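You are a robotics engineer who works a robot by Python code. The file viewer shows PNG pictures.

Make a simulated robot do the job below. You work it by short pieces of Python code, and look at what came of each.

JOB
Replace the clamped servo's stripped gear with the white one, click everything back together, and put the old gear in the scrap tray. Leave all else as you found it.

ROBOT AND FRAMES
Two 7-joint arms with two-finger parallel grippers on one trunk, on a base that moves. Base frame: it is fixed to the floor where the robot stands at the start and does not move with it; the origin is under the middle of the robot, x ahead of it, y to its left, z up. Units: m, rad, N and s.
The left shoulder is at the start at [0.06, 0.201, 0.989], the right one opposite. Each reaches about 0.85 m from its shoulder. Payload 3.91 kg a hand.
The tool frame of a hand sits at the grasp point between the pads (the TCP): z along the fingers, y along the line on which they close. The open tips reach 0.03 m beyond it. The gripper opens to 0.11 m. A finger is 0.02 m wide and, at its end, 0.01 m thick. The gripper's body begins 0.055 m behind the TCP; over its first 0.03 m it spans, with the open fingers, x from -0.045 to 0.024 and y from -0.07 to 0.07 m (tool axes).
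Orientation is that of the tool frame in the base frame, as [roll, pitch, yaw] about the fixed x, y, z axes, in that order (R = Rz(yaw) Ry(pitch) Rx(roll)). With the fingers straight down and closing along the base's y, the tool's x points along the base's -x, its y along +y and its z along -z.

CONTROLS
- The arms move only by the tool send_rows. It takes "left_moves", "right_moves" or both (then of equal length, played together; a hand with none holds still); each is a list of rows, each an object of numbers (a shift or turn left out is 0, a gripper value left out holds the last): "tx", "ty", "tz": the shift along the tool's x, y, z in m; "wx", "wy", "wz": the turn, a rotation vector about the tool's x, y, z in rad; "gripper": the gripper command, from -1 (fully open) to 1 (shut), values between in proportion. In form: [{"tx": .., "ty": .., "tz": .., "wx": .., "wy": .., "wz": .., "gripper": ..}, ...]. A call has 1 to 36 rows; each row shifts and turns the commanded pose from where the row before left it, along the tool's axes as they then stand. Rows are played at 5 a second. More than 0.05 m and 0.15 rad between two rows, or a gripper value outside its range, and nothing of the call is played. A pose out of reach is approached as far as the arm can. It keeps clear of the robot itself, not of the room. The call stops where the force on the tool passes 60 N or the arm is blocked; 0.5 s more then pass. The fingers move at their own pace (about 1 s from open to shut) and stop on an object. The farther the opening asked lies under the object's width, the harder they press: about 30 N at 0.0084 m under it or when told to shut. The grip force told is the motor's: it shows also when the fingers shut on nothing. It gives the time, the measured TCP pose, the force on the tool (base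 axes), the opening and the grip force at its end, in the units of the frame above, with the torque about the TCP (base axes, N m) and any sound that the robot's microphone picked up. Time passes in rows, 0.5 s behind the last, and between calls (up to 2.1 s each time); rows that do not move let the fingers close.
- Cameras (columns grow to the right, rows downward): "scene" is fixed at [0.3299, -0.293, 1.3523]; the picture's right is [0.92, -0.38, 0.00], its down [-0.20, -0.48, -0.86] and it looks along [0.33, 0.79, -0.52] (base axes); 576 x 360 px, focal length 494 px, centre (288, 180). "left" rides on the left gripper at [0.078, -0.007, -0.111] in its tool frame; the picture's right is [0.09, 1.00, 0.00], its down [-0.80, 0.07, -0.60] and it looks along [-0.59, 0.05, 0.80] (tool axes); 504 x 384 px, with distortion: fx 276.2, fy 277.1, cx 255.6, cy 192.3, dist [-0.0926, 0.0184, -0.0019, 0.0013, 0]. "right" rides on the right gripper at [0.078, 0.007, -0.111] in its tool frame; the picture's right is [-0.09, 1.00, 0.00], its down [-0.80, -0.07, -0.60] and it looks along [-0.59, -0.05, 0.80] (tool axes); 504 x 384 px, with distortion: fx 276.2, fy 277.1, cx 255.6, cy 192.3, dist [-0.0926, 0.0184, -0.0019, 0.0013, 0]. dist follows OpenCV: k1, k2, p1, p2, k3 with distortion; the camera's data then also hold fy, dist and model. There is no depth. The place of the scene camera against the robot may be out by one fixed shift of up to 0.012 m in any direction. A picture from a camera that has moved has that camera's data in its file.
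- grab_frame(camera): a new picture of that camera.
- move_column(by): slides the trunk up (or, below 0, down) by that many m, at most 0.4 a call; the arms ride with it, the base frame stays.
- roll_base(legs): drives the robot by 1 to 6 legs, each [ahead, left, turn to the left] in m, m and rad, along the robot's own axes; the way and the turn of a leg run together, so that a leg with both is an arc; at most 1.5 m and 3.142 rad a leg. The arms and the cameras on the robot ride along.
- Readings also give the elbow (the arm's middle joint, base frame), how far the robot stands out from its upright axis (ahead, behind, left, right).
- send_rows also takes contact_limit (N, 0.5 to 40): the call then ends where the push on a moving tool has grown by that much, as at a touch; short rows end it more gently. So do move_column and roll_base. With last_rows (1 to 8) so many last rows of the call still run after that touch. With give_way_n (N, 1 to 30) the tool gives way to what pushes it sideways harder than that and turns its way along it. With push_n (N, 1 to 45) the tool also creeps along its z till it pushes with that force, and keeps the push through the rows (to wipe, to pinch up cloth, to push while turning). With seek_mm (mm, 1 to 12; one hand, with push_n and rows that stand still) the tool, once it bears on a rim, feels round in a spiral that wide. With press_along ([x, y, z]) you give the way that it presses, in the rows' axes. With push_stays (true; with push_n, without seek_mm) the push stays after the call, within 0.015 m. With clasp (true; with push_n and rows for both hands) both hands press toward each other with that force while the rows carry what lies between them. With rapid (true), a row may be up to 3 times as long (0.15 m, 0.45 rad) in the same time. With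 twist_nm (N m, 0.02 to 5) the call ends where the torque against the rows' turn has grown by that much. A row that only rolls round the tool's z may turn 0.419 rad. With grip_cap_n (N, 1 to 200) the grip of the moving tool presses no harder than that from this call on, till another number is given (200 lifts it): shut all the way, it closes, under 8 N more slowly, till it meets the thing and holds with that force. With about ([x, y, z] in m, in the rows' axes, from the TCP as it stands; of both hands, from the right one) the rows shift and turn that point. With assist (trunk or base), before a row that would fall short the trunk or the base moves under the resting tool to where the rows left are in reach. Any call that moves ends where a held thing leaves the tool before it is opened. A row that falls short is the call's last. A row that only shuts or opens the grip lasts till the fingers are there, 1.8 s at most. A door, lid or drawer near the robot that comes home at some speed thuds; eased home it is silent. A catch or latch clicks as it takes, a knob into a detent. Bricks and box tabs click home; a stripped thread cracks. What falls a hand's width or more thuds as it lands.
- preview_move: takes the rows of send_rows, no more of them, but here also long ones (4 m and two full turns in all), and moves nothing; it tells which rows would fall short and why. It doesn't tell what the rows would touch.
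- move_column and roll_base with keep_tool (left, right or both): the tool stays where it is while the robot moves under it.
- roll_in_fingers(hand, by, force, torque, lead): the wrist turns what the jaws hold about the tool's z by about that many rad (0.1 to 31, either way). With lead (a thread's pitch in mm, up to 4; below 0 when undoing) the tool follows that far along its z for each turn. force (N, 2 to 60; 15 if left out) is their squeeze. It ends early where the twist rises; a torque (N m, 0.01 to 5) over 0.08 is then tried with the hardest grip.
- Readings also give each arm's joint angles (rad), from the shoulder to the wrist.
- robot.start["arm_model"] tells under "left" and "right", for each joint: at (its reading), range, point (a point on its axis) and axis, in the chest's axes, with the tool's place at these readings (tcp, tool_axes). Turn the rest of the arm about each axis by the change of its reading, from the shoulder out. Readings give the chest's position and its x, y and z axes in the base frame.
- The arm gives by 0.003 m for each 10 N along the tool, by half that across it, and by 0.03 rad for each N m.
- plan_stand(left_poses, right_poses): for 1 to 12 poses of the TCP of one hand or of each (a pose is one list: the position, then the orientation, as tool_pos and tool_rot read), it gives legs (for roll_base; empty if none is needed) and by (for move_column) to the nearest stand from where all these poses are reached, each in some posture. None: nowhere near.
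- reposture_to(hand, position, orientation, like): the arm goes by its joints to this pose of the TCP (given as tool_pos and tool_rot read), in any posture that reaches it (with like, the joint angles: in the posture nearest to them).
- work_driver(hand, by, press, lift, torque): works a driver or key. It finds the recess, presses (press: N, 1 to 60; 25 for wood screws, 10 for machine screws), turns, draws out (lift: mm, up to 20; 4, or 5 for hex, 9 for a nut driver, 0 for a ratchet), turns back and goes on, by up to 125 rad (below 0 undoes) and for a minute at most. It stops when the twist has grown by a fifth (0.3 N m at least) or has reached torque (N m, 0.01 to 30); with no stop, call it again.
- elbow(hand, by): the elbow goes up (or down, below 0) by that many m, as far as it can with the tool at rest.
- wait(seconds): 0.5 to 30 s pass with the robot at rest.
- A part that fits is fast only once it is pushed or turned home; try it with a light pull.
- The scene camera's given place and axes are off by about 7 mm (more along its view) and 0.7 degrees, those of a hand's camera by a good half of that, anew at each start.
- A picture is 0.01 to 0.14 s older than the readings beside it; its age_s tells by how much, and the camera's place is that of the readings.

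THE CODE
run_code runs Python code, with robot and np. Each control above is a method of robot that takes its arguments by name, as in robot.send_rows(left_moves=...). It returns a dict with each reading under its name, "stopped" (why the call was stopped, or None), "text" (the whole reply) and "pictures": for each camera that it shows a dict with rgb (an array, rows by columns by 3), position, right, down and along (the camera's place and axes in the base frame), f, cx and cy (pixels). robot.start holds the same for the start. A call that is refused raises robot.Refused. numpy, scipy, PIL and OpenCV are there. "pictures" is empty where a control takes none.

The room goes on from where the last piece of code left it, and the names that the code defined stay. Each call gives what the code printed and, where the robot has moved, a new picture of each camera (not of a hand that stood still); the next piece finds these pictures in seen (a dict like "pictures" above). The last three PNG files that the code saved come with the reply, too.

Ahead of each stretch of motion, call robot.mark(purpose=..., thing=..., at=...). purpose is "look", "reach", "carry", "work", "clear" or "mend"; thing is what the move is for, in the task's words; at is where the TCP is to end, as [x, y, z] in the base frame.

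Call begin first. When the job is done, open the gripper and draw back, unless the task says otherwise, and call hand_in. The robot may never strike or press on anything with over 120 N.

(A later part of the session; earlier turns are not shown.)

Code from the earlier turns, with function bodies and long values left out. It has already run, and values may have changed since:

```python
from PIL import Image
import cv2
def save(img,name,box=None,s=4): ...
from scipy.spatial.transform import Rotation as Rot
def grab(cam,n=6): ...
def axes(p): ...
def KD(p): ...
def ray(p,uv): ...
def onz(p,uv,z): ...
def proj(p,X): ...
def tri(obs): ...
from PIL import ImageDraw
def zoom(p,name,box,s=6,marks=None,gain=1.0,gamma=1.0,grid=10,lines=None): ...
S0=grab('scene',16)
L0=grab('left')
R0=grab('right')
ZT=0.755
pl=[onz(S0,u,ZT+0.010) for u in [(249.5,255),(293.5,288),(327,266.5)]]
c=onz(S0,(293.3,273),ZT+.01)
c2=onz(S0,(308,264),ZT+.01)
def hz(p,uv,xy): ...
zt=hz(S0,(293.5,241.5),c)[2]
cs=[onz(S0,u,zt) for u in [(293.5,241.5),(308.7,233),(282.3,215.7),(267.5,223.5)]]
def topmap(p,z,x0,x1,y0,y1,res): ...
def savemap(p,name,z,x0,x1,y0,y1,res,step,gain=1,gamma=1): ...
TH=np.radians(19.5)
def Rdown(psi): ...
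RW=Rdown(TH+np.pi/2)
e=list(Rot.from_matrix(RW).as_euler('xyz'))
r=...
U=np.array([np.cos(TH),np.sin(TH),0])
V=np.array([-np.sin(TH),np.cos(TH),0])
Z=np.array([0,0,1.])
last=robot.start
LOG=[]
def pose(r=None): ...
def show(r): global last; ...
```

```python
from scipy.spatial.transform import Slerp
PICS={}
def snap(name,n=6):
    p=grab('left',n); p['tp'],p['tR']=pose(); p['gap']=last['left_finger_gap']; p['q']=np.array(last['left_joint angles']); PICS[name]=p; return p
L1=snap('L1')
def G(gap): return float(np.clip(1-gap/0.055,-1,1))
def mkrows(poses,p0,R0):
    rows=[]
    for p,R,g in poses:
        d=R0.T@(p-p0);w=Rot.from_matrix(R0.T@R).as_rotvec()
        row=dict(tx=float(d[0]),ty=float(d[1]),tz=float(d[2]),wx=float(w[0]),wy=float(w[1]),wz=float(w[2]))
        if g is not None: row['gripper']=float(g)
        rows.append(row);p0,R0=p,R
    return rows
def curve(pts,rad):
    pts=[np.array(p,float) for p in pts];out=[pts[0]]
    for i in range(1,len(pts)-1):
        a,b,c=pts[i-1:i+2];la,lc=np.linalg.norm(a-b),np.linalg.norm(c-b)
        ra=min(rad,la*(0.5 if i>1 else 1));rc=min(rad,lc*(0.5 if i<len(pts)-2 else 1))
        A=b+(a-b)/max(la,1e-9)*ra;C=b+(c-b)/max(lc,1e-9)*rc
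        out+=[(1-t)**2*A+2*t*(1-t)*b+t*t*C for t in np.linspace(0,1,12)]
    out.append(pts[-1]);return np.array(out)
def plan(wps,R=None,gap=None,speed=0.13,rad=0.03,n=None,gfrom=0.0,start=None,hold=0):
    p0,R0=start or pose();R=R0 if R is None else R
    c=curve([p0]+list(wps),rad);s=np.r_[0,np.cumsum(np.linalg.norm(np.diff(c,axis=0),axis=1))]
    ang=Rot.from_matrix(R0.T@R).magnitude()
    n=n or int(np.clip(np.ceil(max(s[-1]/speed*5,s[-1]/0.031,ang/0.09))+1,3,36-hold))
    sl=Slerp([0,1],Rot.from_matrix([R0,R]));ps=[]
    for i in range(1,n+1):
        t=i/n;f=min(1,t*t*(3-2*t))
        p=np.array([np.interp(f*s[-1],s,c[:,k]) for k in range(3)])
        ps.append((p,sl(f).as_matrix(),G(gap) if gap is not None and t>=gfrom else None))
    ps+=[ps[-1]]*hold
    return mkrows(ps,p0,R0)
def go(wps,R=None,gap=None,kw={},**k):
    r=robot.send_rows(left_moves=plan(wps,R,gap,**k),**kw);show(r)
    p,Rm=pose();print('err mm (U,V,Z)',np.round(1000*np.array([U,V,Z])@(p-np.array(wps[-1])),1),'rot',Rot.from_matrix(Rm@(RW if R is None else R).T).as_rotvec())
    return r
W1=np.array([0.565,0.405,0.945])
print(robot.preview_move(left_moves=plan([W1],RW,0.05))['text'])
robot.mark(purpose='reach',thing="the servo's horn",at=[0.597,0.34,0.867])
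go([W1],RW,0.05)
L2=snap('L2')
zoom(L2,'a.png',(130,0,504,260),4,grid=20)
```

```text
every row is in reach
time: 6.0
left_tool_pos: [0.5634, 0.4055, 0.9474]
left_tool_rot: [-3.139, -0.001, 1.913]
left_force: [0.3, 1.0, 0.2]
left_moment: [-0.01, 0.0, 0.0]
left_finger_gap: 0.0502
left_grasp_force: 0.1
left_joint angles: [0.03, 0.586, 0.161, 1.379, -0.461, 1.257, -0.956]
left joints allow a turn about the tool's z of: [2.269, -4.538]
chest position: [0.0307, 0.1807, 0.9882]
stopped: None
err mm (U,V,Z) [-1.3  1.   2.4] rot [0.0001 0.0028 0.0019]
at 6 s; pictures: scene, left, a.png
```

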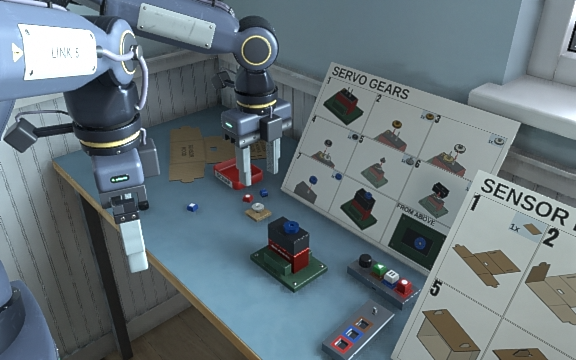

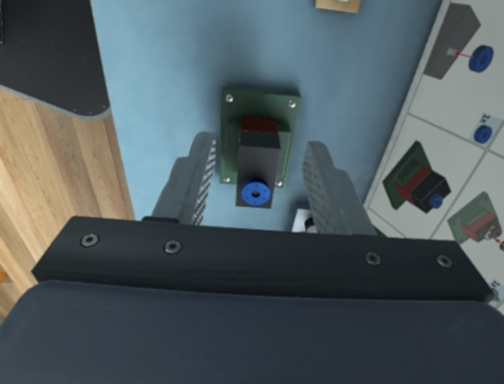

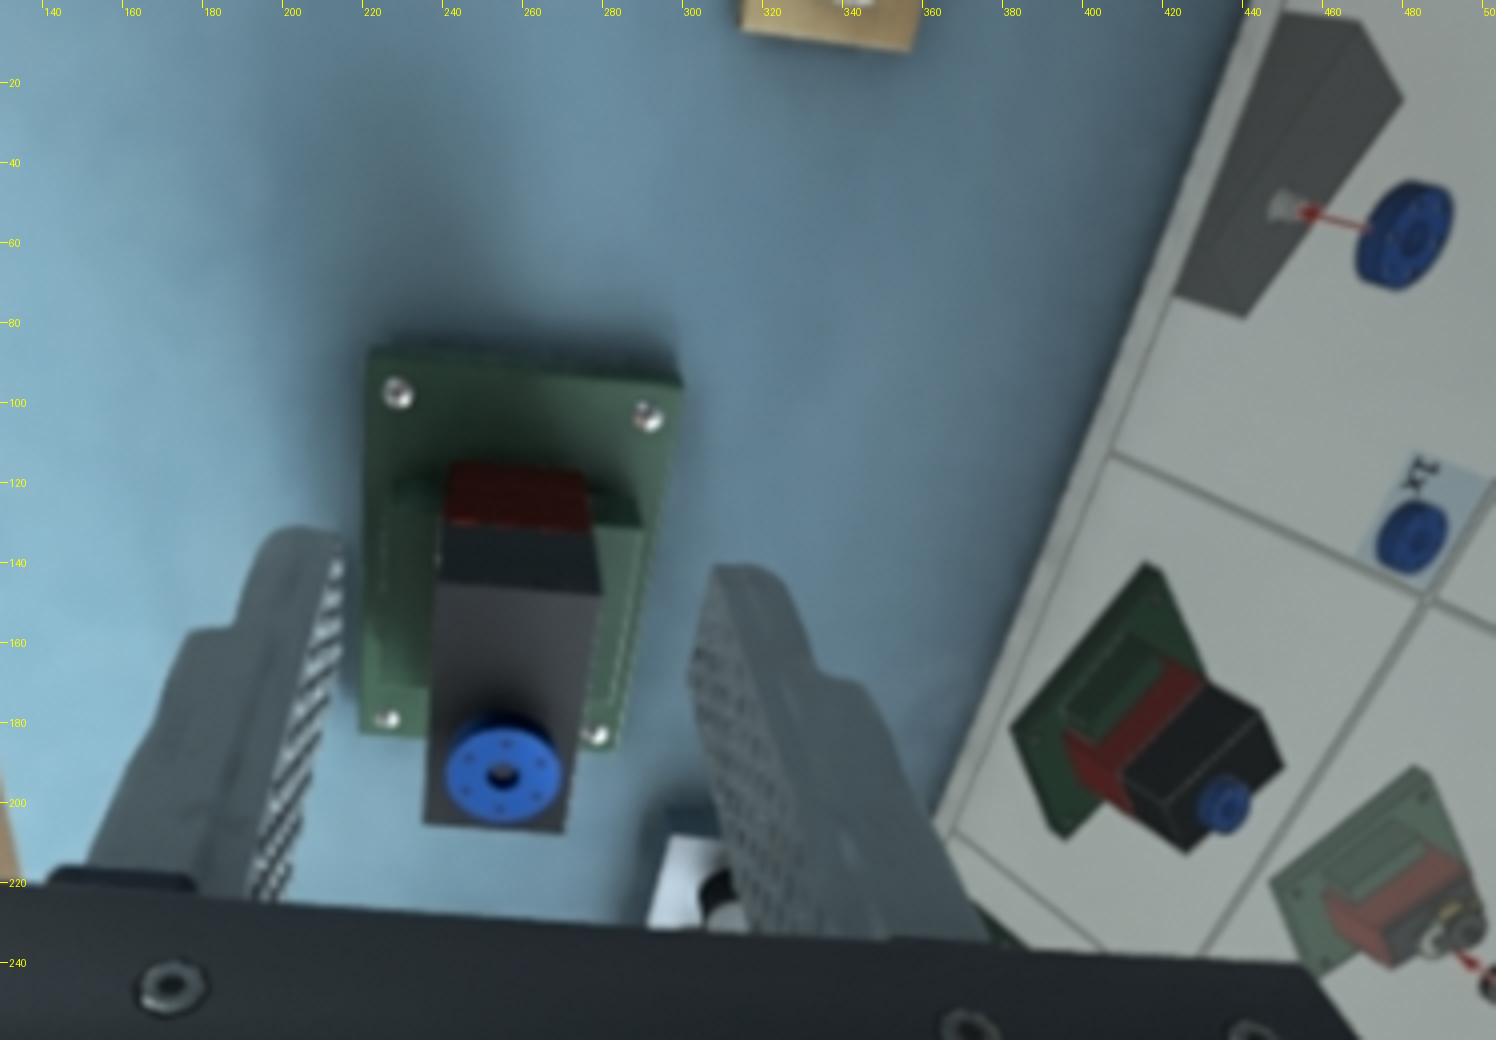

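```python
L0['tp'],L0['tR']=pose(robot.start);L0['gap']=0.1099;L0['q']=np.array(robot.start['left_joint angles']);PICS['L0']=L0
for p in (L0,L1,L2):
    print(p['tR'].T@(p['position']-p['tp']),Rot.from_matrix(p['tR'].T@axes(p)).as_rotvec(), repr(p['position']),p['tp'])
def fingerlines(p,cam=None):
    Ls=[]
    for s in (-1,1):
        y=s*p['gap']/2
        P=np.array([[.01,y,-0.02],[.01,y,.03],[-.01,y,.03],[-.01,y,-0.0]])
        Ls.append(proj(cam,P) if cam else proj(p,P@p['tR'].T+p['tp']))
    return Ls
zoom(L1,'a.png',(110,110,410,240),5,lines=fingerlines(L1))
zoom(L2,'b.png',(170,80,350,240),8,lines=fingerlines(L2),gamma=0.7)
S2=grab('scene')
zoom(S2,'c.png',(220,110,320,200),10,lines=[proj(S2,np.array([[.01,y,-0.02],[.01,y,.03],[-.01,y,.03],[-.01,y,-0.0]])@L2['tR'].T+L2['tp']) for y in (-.025,.025)])
```

```text
[ 0.0792 -0.007  -0.1112] [-0.5174 -0.4696  1.4276] array([0.2793, 0.4137, 1.0925]) [0.3582 0.4204 0.981 ]
[ 0.0783 -0.0059 -0.111 ] [-0.5171 -0.4705  1.4292] array([0.3102, 0.5945, 1.0912]) [0.3882 0.6    0.98  ]
[ 0.0768 -0.0073 -0.112 ] [-0.5142 -0.471   1.426 ] array([0.5311, 0.4754, 1.0595]) [0.5634 0.4055 0.9474]
at 6 s; pictures: a.png, b.png, c.png
```

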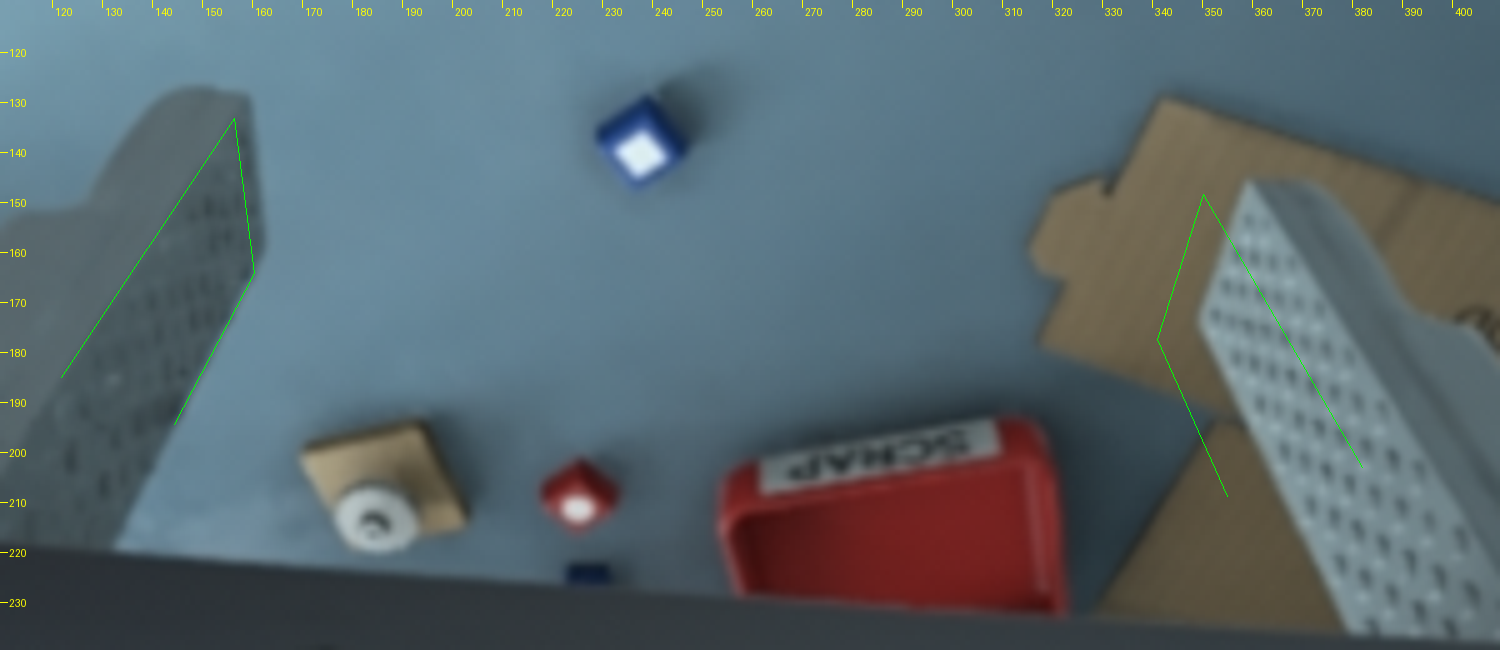

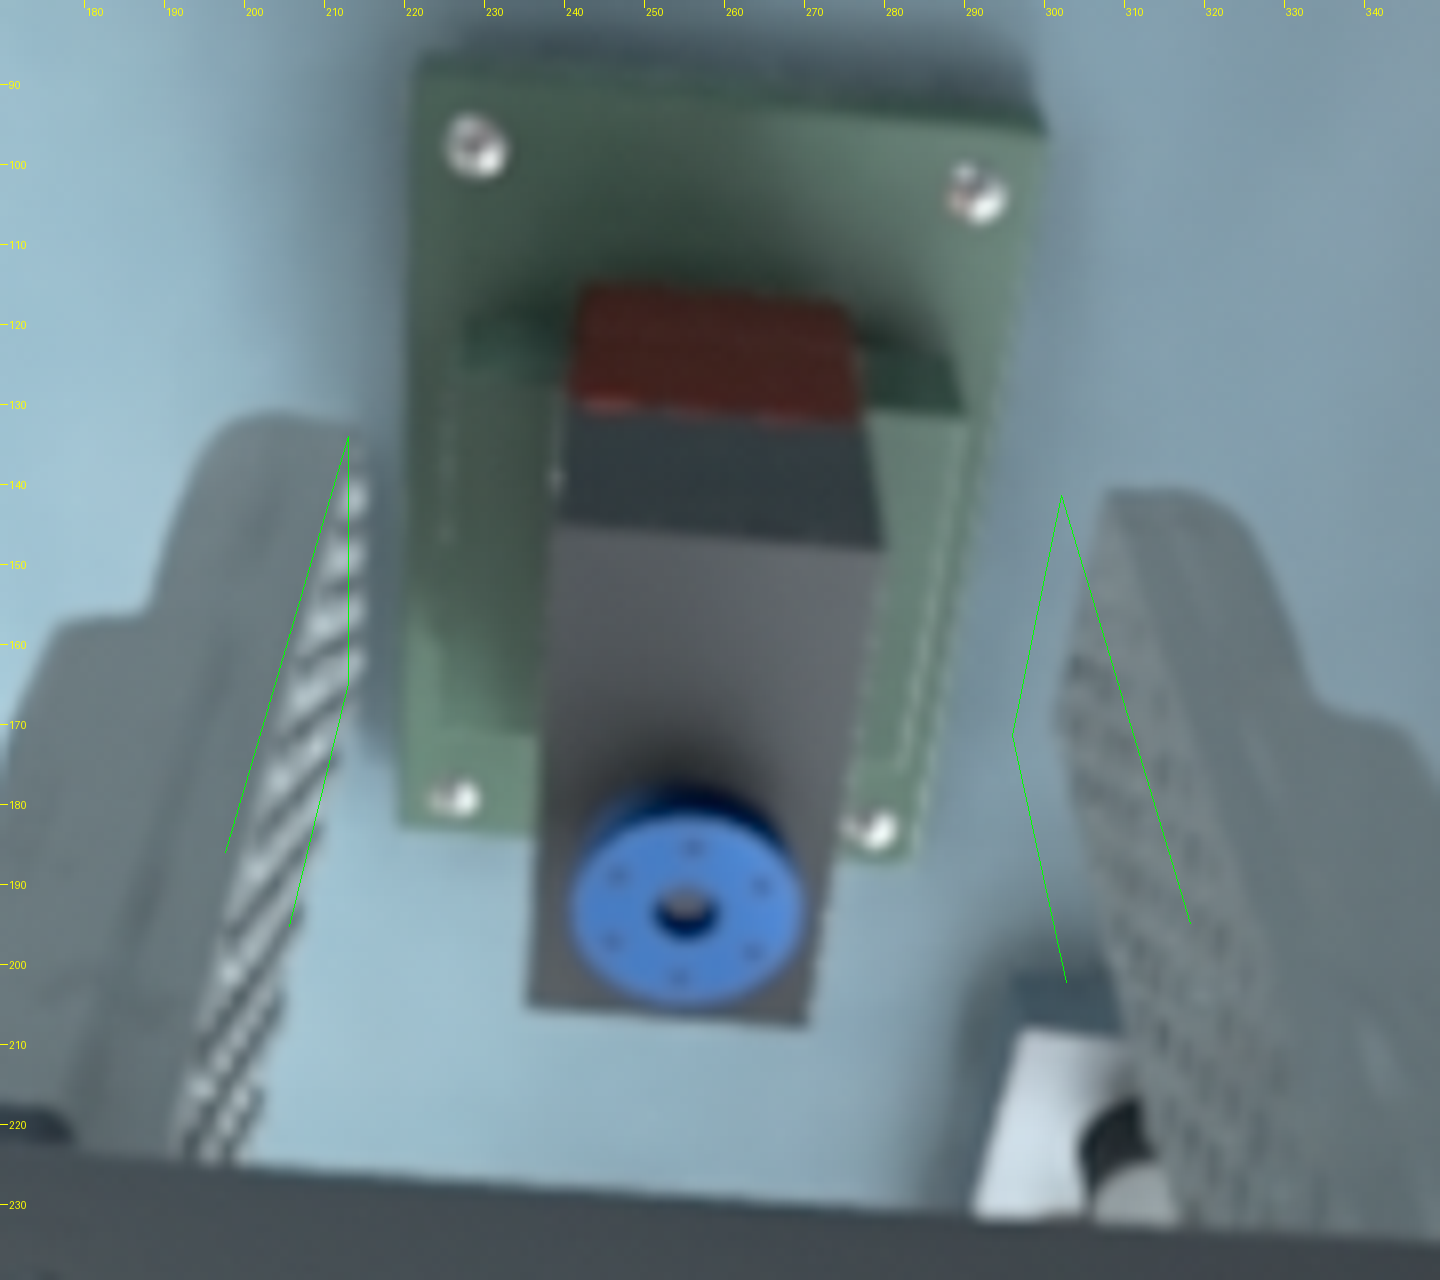

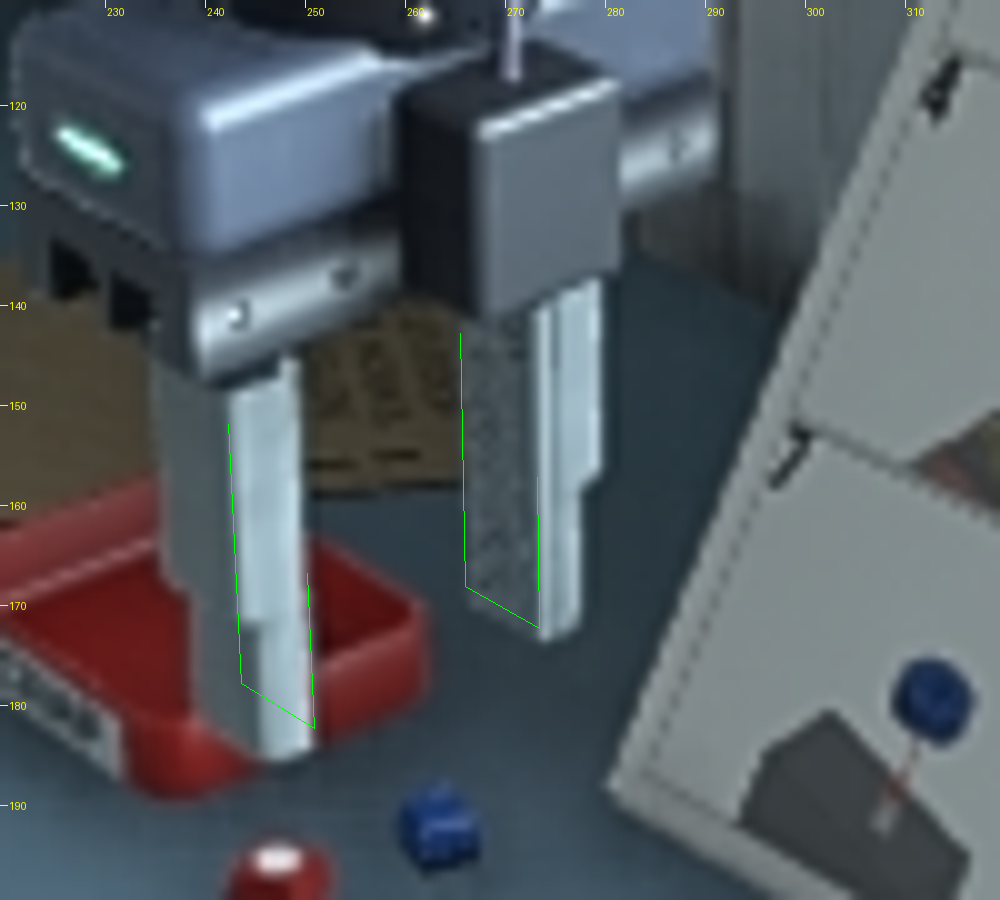

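```python
from scipy.optimize import least_squares
Mn=np.array([[0.0887,0.996,0],[-0.802,0.0713,-0.5932],[-0.5908,0.0527,0.8051]]).T
u_,s_,v_=np.linalg.svd(Mn);Mn=u_@v_;cn=np.array([0.0782,-0.007,-0.1113])
def toolof(p):
    R=axes(p)@Mn.T;return p['position']-R@cn,R
for p in (L0,L1,L2):
    t,R=toolof(p);print(t,Rot.from_matrix(R).as_euler('xyz'),p['tp'])
t1,R1=toolof(L1);t2,R2=toolof(L2)
print('moved',R1.T@(t2-t1),'commanded',L1['tR'].T@(W1-L1['tp']))
print(Rot.from_matrix(R1.T@R2).as_rotvec(),Rot.from_matrix(L1['tR'].T@RW).as_rotvec())
AM=robot.start['arm_model']['left']
def fk(q):
    R=np.eye(3);t=np.zeros(3)
    for a,pt,ax,qq in zip(AM['at'],AM['point'],AM['axis'],q):
        Ri=Rot.from_rotvec(np.array(ax)/np.linalg.norm(ax)*(qq-a)).as_matrix();ti=np.array(pt)-Ri@pt
        t=R@ti+t;R=R@Ri
    return R@AM['tcp']+t,R@np.array(AM['tool_axes']).T
for p in (L0,L1,L2): print(toolof(p)[0]-fk(p['q'])[0])
def camtool(x): 
    M=Mn@Rot.from_rotvec(x[3:6]).as_matrix()
    return dict(position=cn+x[:3],right=M[:,0],down=M[:,1],along=M[:,2],f=276.2,fy=277.1,cx=255.6,cy=192.3,dist=L0['dist'])
FO=[(.1099,1,-1,(159.3,128.3)),(.1099,-1,-1,(162.5,159)),(.1099,1,1,(359,145)),(.1099,-1,1,(349.3,174)),(.0502,1,-1,(215,132.8)),(.0502,-1,-1,(215,163.5)),(.0502,1,1,(307.7,140.7)),(.0502,-1,1,(301,170))]
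def resf(x):
    c=camtool(x)
    r=[(proj(c,np.array([sx*.01,sy*g/2,.03]))[0]-uv)/0.6 for g,sx,sy,uv in FO]
    return np.r_[np.ravel(r),x[:3]/0.003,x[3:6]/0.005]
o=least_squares(resf,np.zeros(6),x_scale=0.003);CAL=o.x;print(CAL,o.fun)
def cal(p,x=None,tp=None):
    c=camtool(CAL if x is None else x);t,R=tp or toolof(p)
    d=dict(p);d.update(position=t+R@c['position'],right=R@c['right'],down=R@c['down'],along=R@c['along']);return d
print('screw1',tri([(cal(L0),(214,202)),(cal(L2),(229,97.7))]))
print('screw2',tri([(cal(L0),(154,214.5)),(cal(L2),(226.3,179.3))]))
print('horn',tri([(S0,(291,224.5)),(cal(L2),(255.2,193))]))
for z in (0.84,0.845,0.85): print(onz(cal(L2),(255.2,193),z))
```

```text
[0.3575 0.4207 0.9812] [ 3.1415  0.     -3.1416] [0.3582 0.4204 0.981 ]
[0.3885 0.6013 0.9799] [-3.1415  0.0003  3.1388] [0.3882 0.6    0.98  ]
[0.5637 0.4039 0.9483] [-3.1382  0.0012  1.9145] [0.5634 0.4055 0.9474]
moved [-0.1758 -0.1969  0.0317] commanded [-0.1772 -0.1946  0.035 ]
[0.0038 0.0014 1.2243] [-0.0041 -0.001   1.2289]
[0.002  0.0019 0.9866]
[0.0329 0.1828 0.9854]
[0.0322 0.1799 0.9862]
[-0.0044 -0.002   0.0036 -0.0041  0.0013 -0.0018] [ 0.5671 -0.8745  1.3819  1.8885  0.6806 -0.6684 -0.1029  1.1219 -0.038
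 -1.4245 -0.4346  0.8239 -1.0391 -1.634  -1.0858  1.1587 -1.4654 -0.665
  1.1938 -0.8158  0.2655 -0.3698]
screw1 (array([0.5434, 0.3745, 0.7689]), [array([ 0.7, -0.3]), array([-0.1,  1.1])])
screw2 (array([0.5779, 0.2793, 0.769 ]), [array([-0.1,  0. ]), array([ 0. , -0.1])])
horn (array([0.5936, 0.3325, 0.8531]), [array([ 0.1, -0. ]), array([-0.1, -0.1])])
[0.5977 0.3235 0.84  ]
[0.5962 0.3269 0.845 ]
[0.5946 0.3303 0.85  ]
at 6 s; pictures: none, as the robot has not moved
```

```python
go([np.array([0.5942,0.3315,0.915]),np.array([0.5942,0.3315,0.897])],RW,0.046,speed=0.09,rad=0.018)
L3=snap('L3')
print(toolof(L3)[0],fk(L3['q'])[0]+[0.0325,0.1812,0.986])
zoom(cal(L3),'a.png',(190,10,340,170),8,lines=fingerlines(L3,camtool(CAL)),gamma=0.7)
S3=grab('scene')
zoom(S3,'c.png',(245,180,345,300),10)
```

```text
time: 7.7
left_tool_pos: [0.594, 0.331, 0.8966]
left_tool_rot: [3.141, -0.002, 1.91]
left_force: [0.1, -0.7, 0.3]
left_moment: [0.05, -0.03, 0.0]
left_finger_gap: 0.0459
left_grasp_force: 0.1
left_joint angles: [-0.084, 0.782, 0.152, 1.3, -0.494, 1.183, -0.817]
left joints allow a turn about the tool's z of: [2.443, -4.014]
chest position: [0.0309, 0.1806, 0.9882]
stopped: None
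err mm (U,V,Z) [-0.4 -0.4 -0.4] rot [ 0.0021  0.0001 -0.0011]
[0.5944 0.3307 0.8964] [0.5941 0.3307 0.8964]
at 8 s; pictures: scene, left, a.png, c.png
```

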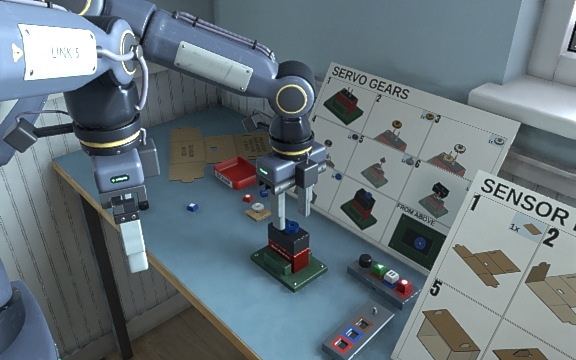

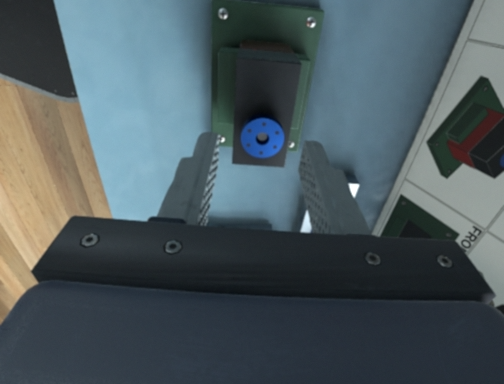

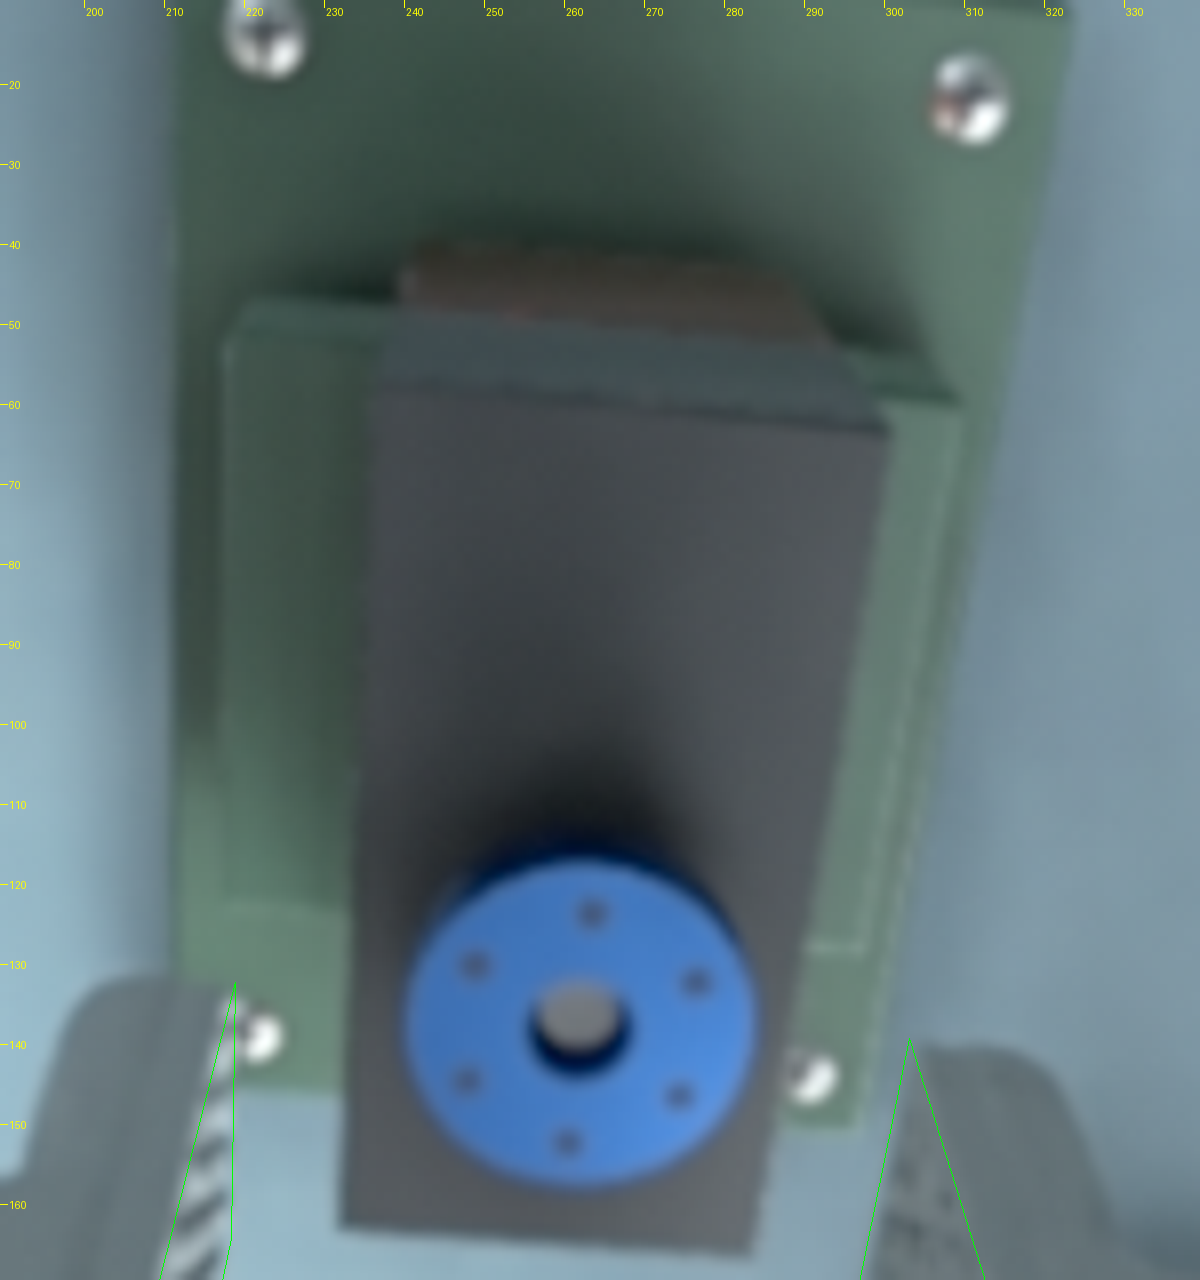

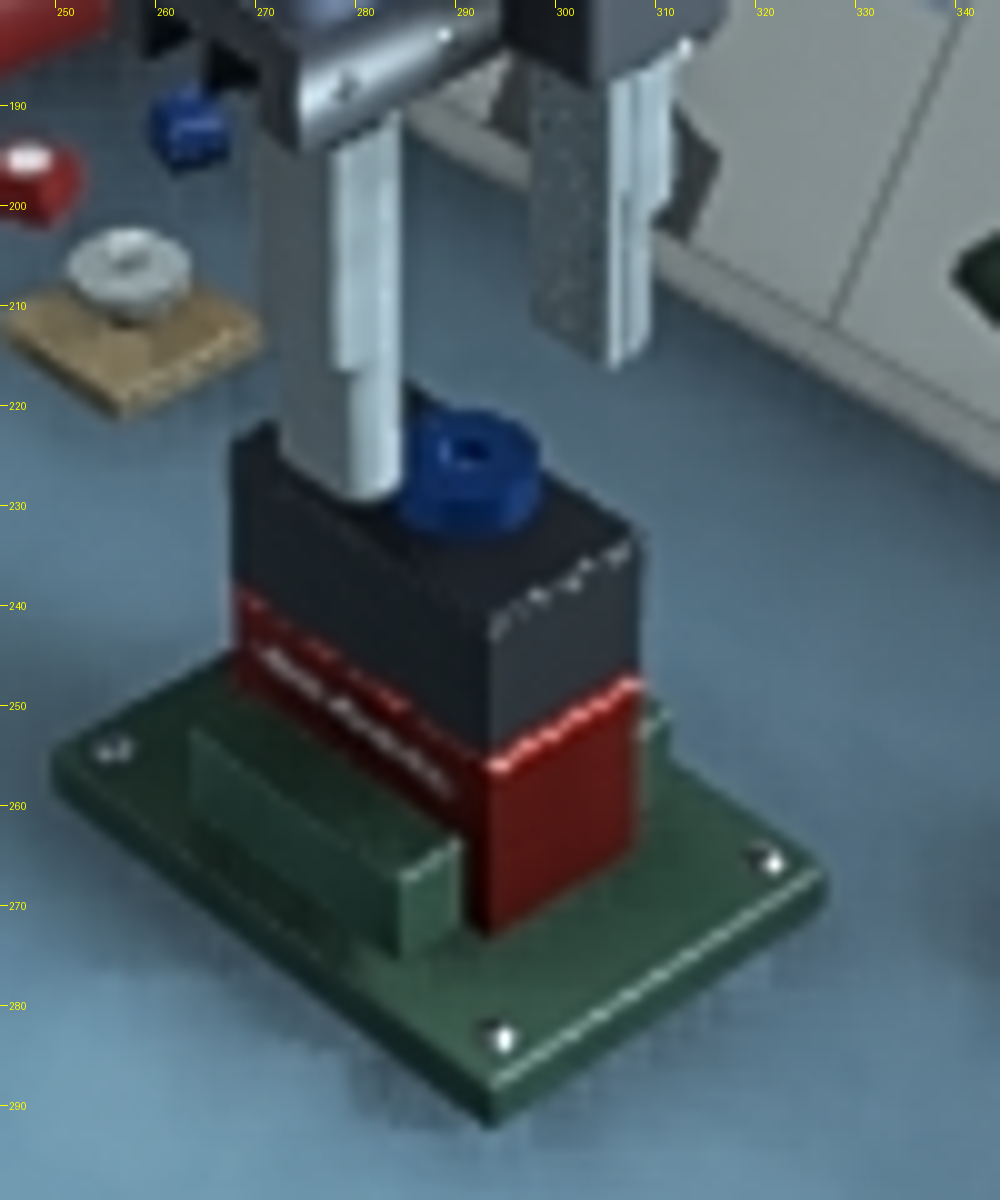

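```python
def fused(p):
    t,R=toolof(p);tf,Rf=fk(p['q'])
    return (t+p['tp'])/2,Rot.from_matrix([R,p['tR']]).mean().as_matrix()
names=['cx','cy','th','a','b','zc','zb','zp','su','sv','zs','hv','zh']
m0=np.array([0.592,0.34,TH,0.0175,0.034,0.84,0.808,0.768,0.032,0.05,0.77,-0.008,0.852])
def mpt(m,key):
    d=dict(zip(names,m));k,su,sv=key
    if k=='h': l=(0,d['hv'],d['zh'])
    elif k=='s': l=(su*d['su'],sv*d['sv'],d['zs'])
    else: l=(su*d['a'],sv*d['b'],d['z'+k])
    c,s=np.cos(d['th']),np.sin(d['th'])
    return np.array([d['cx']+c*l[0]-s*l[1],d['cy']+s*l[0]+c*l[1],l[2]])
OB={'L0':{('s',-1,1):(214,202),('s',-1,-1):(154,214.5)},
'L2':{('c',-1,1):(238.5,145),('c',1,1):(280.2,148.2),('c',-1,-1):(235,205.5),('c',1,-1):(270.3,207.8),('b',-1,1):(240.3,130),('b',1,1):(277.3,132.7),('p',-1,1):(242.3,114.7),('p',1,1):(274.8,117.7),('s',-1,1):(229,97.7),('s',1,1):(291.4,103.5),('s',-1,-1):(226.3,179.3),('s',1,-1):(278.3,183),('h',0,0):(255.27,193.65)},
'L3':{('c',-1,1):(236.3,57.5),('c',1,1):(301,63.5),('c',-1,-1):(231.6,163),('c',1,-1):(283.5,166.7),('s',-1,1):(222.6,13.3),('s',1,1):(310.6,21.8),('s',-1,-1):(220.7,138.7),('s',1,-1):(290,143.8),('h',0,0):(261.95,138.5)}}
OS={('c',-1,-1):(293.5,241.5),('c',1,-1):(308.7,233),('c',1,1):(282.3,215.7),('c',-1,1):(267.5,223.5),('b',-1,-1):(293.5,256),('b',1,-1):(308.5,247.3),('b',-1,1):(267.7,237.7),('p',-1,-1):(293.3,273),('s',-1,1):(255.8,254.2),('s',-1,-1):(294.3,283),('s',1,-1):(321,265.3),('h',0,0):(291,224.5)}
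OSF=[('L3',-1,1,(305.4,216.3)),('L3',1,1,(297.7,211.3)),('L3',-1,-1,(284.7,228)),('L2',-1,1,(273.5,173.6)),('L2',1,1,(266.3,169.8)),('L2',-1,-1,(250.7,184.3))]
def scam(x):
    M=axes(S0)@Rot.from_rotvec(x[3:]).as_matrix();d=dict(S0);d.update(position=S0['position']+x[:3],right=M[:,0],down=M[:,1],along=M[:,2]);return d
def bundle():
    vs=list(OB);nm=len(names)
    def tps(x): 
        out={}
        for i,v in enumerate(vs):
            e=x[14+nm+6*i:20+nm+6*i];t,R=fused(PICS[v]);out[v]=(t+e[:3],Rot.from_rotvec(e[3:]).as_matrix()@R)
        return out
    def res(x):
        c=camtool(x[:6]);sc=scam(x[6:12]);tip,fw=x[12:14];m=x[14:14+nm];T=tps(x)
        r=[(proj(c,np.array([sx*fw,sy*g/2,tip]))[0]-uv)/0.6 for g,sx,sy,uv in FO]
        for v in vs:
            p=cal(PICS[v],x[:6],T[v])
            r+=list((proj(p,np.array([mpt(m,k) for k in OB[v]]))-np.array(list(OB[v].values())))/0.4)
        r+=list((proj(sc,np.array([mpt(m,k) for k in OS]))-np.array(list(OS.values())))/0.4)
        r+=[(proj(sc,T[v][0]+T[v][1]@np.array([sx*fw,sy*PICS[v]['gap']/2,tip]))[0]-uv)/0.5 for v,sx,sy,uv in OSF]
        e=x[14+nm:].reshape(-1,6)
        return np.r_[np.ravel(r),x[:3]/.003,x[3:6]/.005,x[6:9]/.007,x[9:12]/.01,(tip-.03)/.001,(fw-.01)/.0005,(e[:,:3]/.0007).ravel(),(e[:,3:]/.0015).ravel()]
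    x0=np.r_[CAL,np.zeros(6),.03,.01,m0,np.zeros(6*len(vs))]
    o=least_squares(res,x0,x_scale=0.003);sd=np.sqrt(np.diag(np.linalg.inv(o.jac.T@o.jac)))
    print('rms',np.sqrt(np.mean(o.fun**2)),'max',np.abs(o.fun).max());print('cal',o.x[:6],sd[:6]);print('scene',o.x[6:12]);print('tip',o.x[12:14])
    print({n:(round(v,4),round(s,4)) for n,v,s in zip(names,o.x[14:].tolist(),sd[14:].tolist())});print(o.x[14+nm:].reshape(-1,6))
    return o.x,tps(o.x)
X,T=bundle();CAL=X[:6];SC=X[6:12];MD=X[14:14+len(names)]
h=mpt(MD,('h',0,0));print(np.degrees(MD[2]),h,T['L3'][1].T@(h-T['L3'][0]))
print('horn dia',np.linalg.norm(onz(cal(L3,tp=T['L3']),(240,137),h[2])-onz(cal(L3,tp=T['L3']),(284,140),h[2])))
```

```text
rms 0.5947625863931315 max 1.5614814077301276
cal [-0.0043 -0.0029  0.0036 -0.0068  0.007  -0.0035] [0.0004 0.0004 0.001  0.0027 0.002  0.002 ]
scene [ 0.0015  0.0033  0.0031 -0.0035  0.0004  0.0034]
tip [0.0297 0.0096]
{'cx': (0.5912, 0.0005), 'cy': (0.3407, 0.0005), 'th': (0.3505, 0.0028), 'a': (0.0178, 0.0001), 'b': (0.0335, 0.0002), 'zc': (0.8422, 0.0012), 'zb': (0.8112, 0.0013), 'zp': (0.773, 0.0015), 'su': (0.0324, 0.0002), 'sv': (0.0502, 0.0002), 'zs': (0.7721, 0.0014), 'hv': (-0.0078, 0.0004), 'zh': (0.8545, 0.0013)}
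[[ 0.0005  0.0008  0.0005  0.0005 -0.0009  0.0009]
 [ 0.0002 -0.0007 -0.0007  0.      0.0001  0.0002]
 [-0.0007 -0.0002  0.0002  0.0002  0.0002 -0.    ]]
20.08279075787739 [0.5939 0.3334 0.8545] [0.0023 0.0013 0.0422]
horn dia 0.02622787797837515
at 8 s; pictures: none, as the robot has not moved
```

```python
TH=np.radians(20.05);U=np.array([np.cos(TH),np.sin(TH),0]);V=np.array([-np.sin(TH),np.cos(TH),0]);RW=Rdown(TH+np.pi/2)
C0=np.array([MD[0],MD[1],0]);B=np.array([U,V,Z])
def W(u,v,z): return C0+u*U+v*V+z*Z
def loc(p): return B@(np.array(p)-C0)
FKOFF=np.array([0.0325,0.1812,0.986])
def state(name,n=6):
    p=snap(name,n);t,R=fused(p);tf,Rf=fk(p['q'])
    print(name,'read',loc(p['tp']),'cam',loc(toolof(p)[0]),'fk',loc(tf+FKOFF),'rot(U,V,Z)',B@Rot.from_matrix(R@RW.T).as_rotvec(),B@Rot.from_matrix(Rf@RW.T).as_rotvec(),'F',B@last['left_force'])
    return p
def brief(r):
    global last
    last=r;LOG.append({k:v for k,v in r.items() if k!='pictures'})
    print(' | '.join(l for l in r['text'].split('\n') if not l.startswith(('right_','stands','trunk','chest axes','left_elbow','robot x','left_joint','left joints','left_tool_rot'))),'| stopped:',r['stopped'])
    return r
def send(rows,**kw): return brief(robot.send_rows(left_moves=rows,**kw))
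GH=W(0,-0.0078,0.8755)
robot.mark(purpose='reach',thing="the servo's horn",at=list(GH))
send(plan([GH+0.008*Z,GH],RW,0.036,speed=0.04,rad=0.008,start=T['L3'])+[dict(gripper=1),dict(gripper=1)],contact_limit=15)
L4=state('L4')
zoom(L4,'a.png',(190,40,340,210),7,lines=fingerlines(L4,camtool(CAL)),gamma=0.7)
zoom(grab('scene'),'c.png',(255,195,335,275),10)
```

```text
time: 10.0 | left_tool_pos: [0.5948, 0.3333, 0.875] | left_force: [0.3, 0.2, 0.3] | left_mean force: [0.09, 0.02, -0.41] | left_moment: [0.01, -0.02, 0.0] | left_finger_gap: 0.0239 | left_grasp_force: 30.1 | chest position: [0.0309, 0.1806, 0.9882] | stopped: None
L4 read [ 0.0008 -0.0082  0.875 ] cam [ 0.0003 -0.0081  0.8754] fk [ 0.0005 -0.0082  0.8755] rot(U,V,Z) [-0.0044 -0.0051 -0.0008] [-0.0043 -0.0097  0.001 ] F [0.3504 0.085  0.3   ]
at 10 s; pictures: scene, left, a.png, c.png
```

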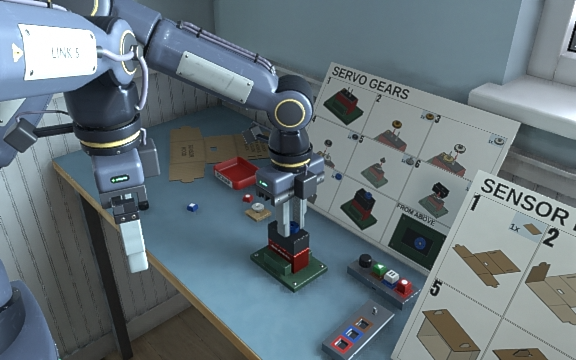

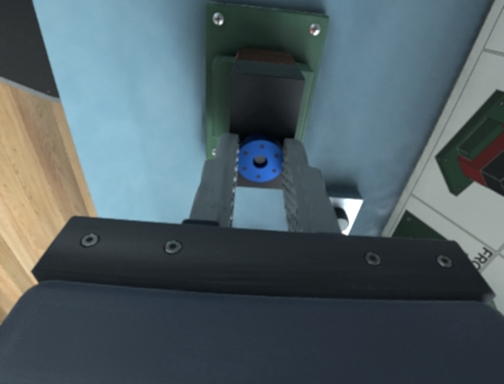

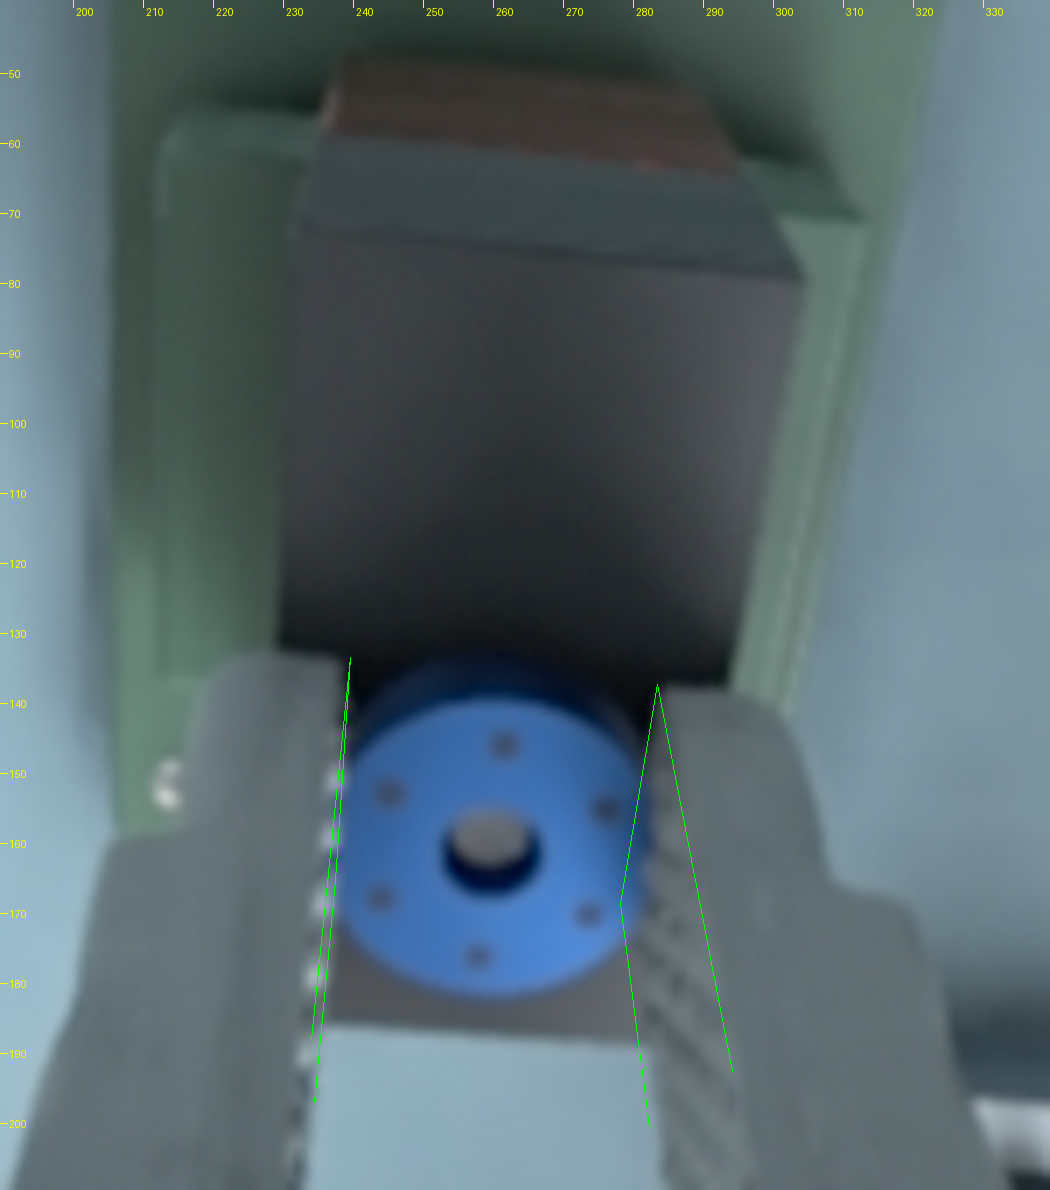

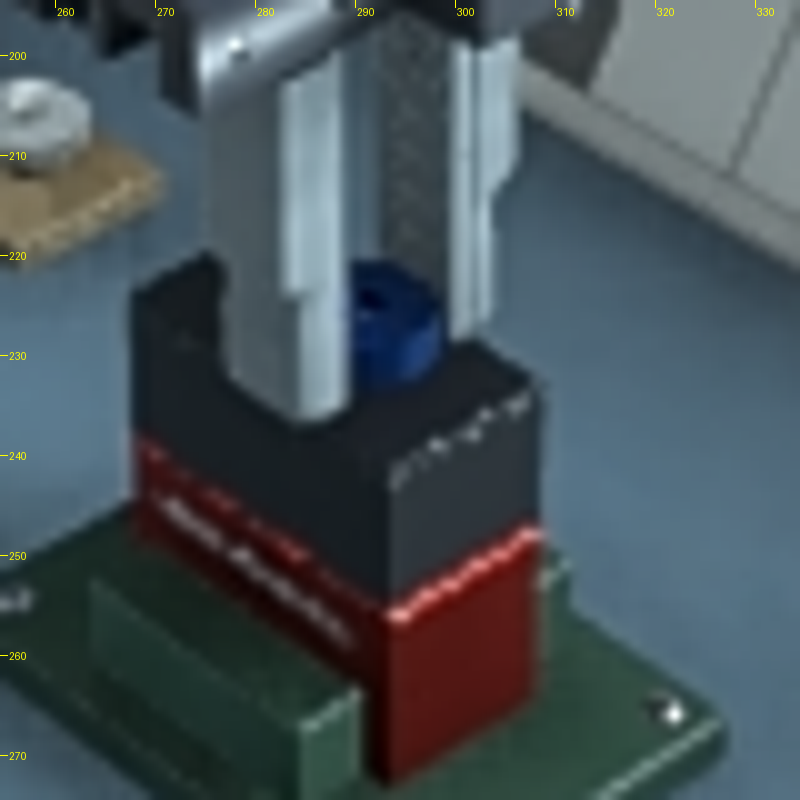

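```python
def zrows(steps,R=None,**extra):
    R=fused(PICS[list(PICS)[-1]])[1] if R is None else R
    return [dict(zip(('tx','ty','tz'),map(float,R.T@(s*0.001*Z))),**extra) for s in steps]
robot.mark(purpose='work',thing="pull the horn off the shaft",at=list(GH+0.028*Z))
send(zrows([1,2,2,2,2,3,4,4,4,4]),contact_limit=38)
L5=state('L5')
zoom(L5,'a.png',(190,10,340,200),6,gamma=0.7)
zoom(grab('scene'),'c.png',(255,185,335,275),10)
```

```text
time: 12.4 | left_tool_pos: [0.5961, 0.3334, 0.905] | left_force: [0.1, -0.8, 0.5] | left_moment: [0.05, 0.02, 0.01] | left_finger_gap: 0.0239 | left_grasp_force: 30.3 | chest position: [0.0309, 0.1806, 0.9882] | heard: pop | stopped: None
L5 read [ 0.0021 -0.0085  0.905 ] cam [ 0.0014 -0.0083  0.9026] fk [ 0.0021 -0.0075  0.9032] rot(U,V,Z) [-0.0044 -0.0056 -0.0009] [-0.0041 -0.01    0.0017] F [-0.1803 -0.7858  0.5   ]
at 12 s; pictures: scene, left, a.png, c.png
```

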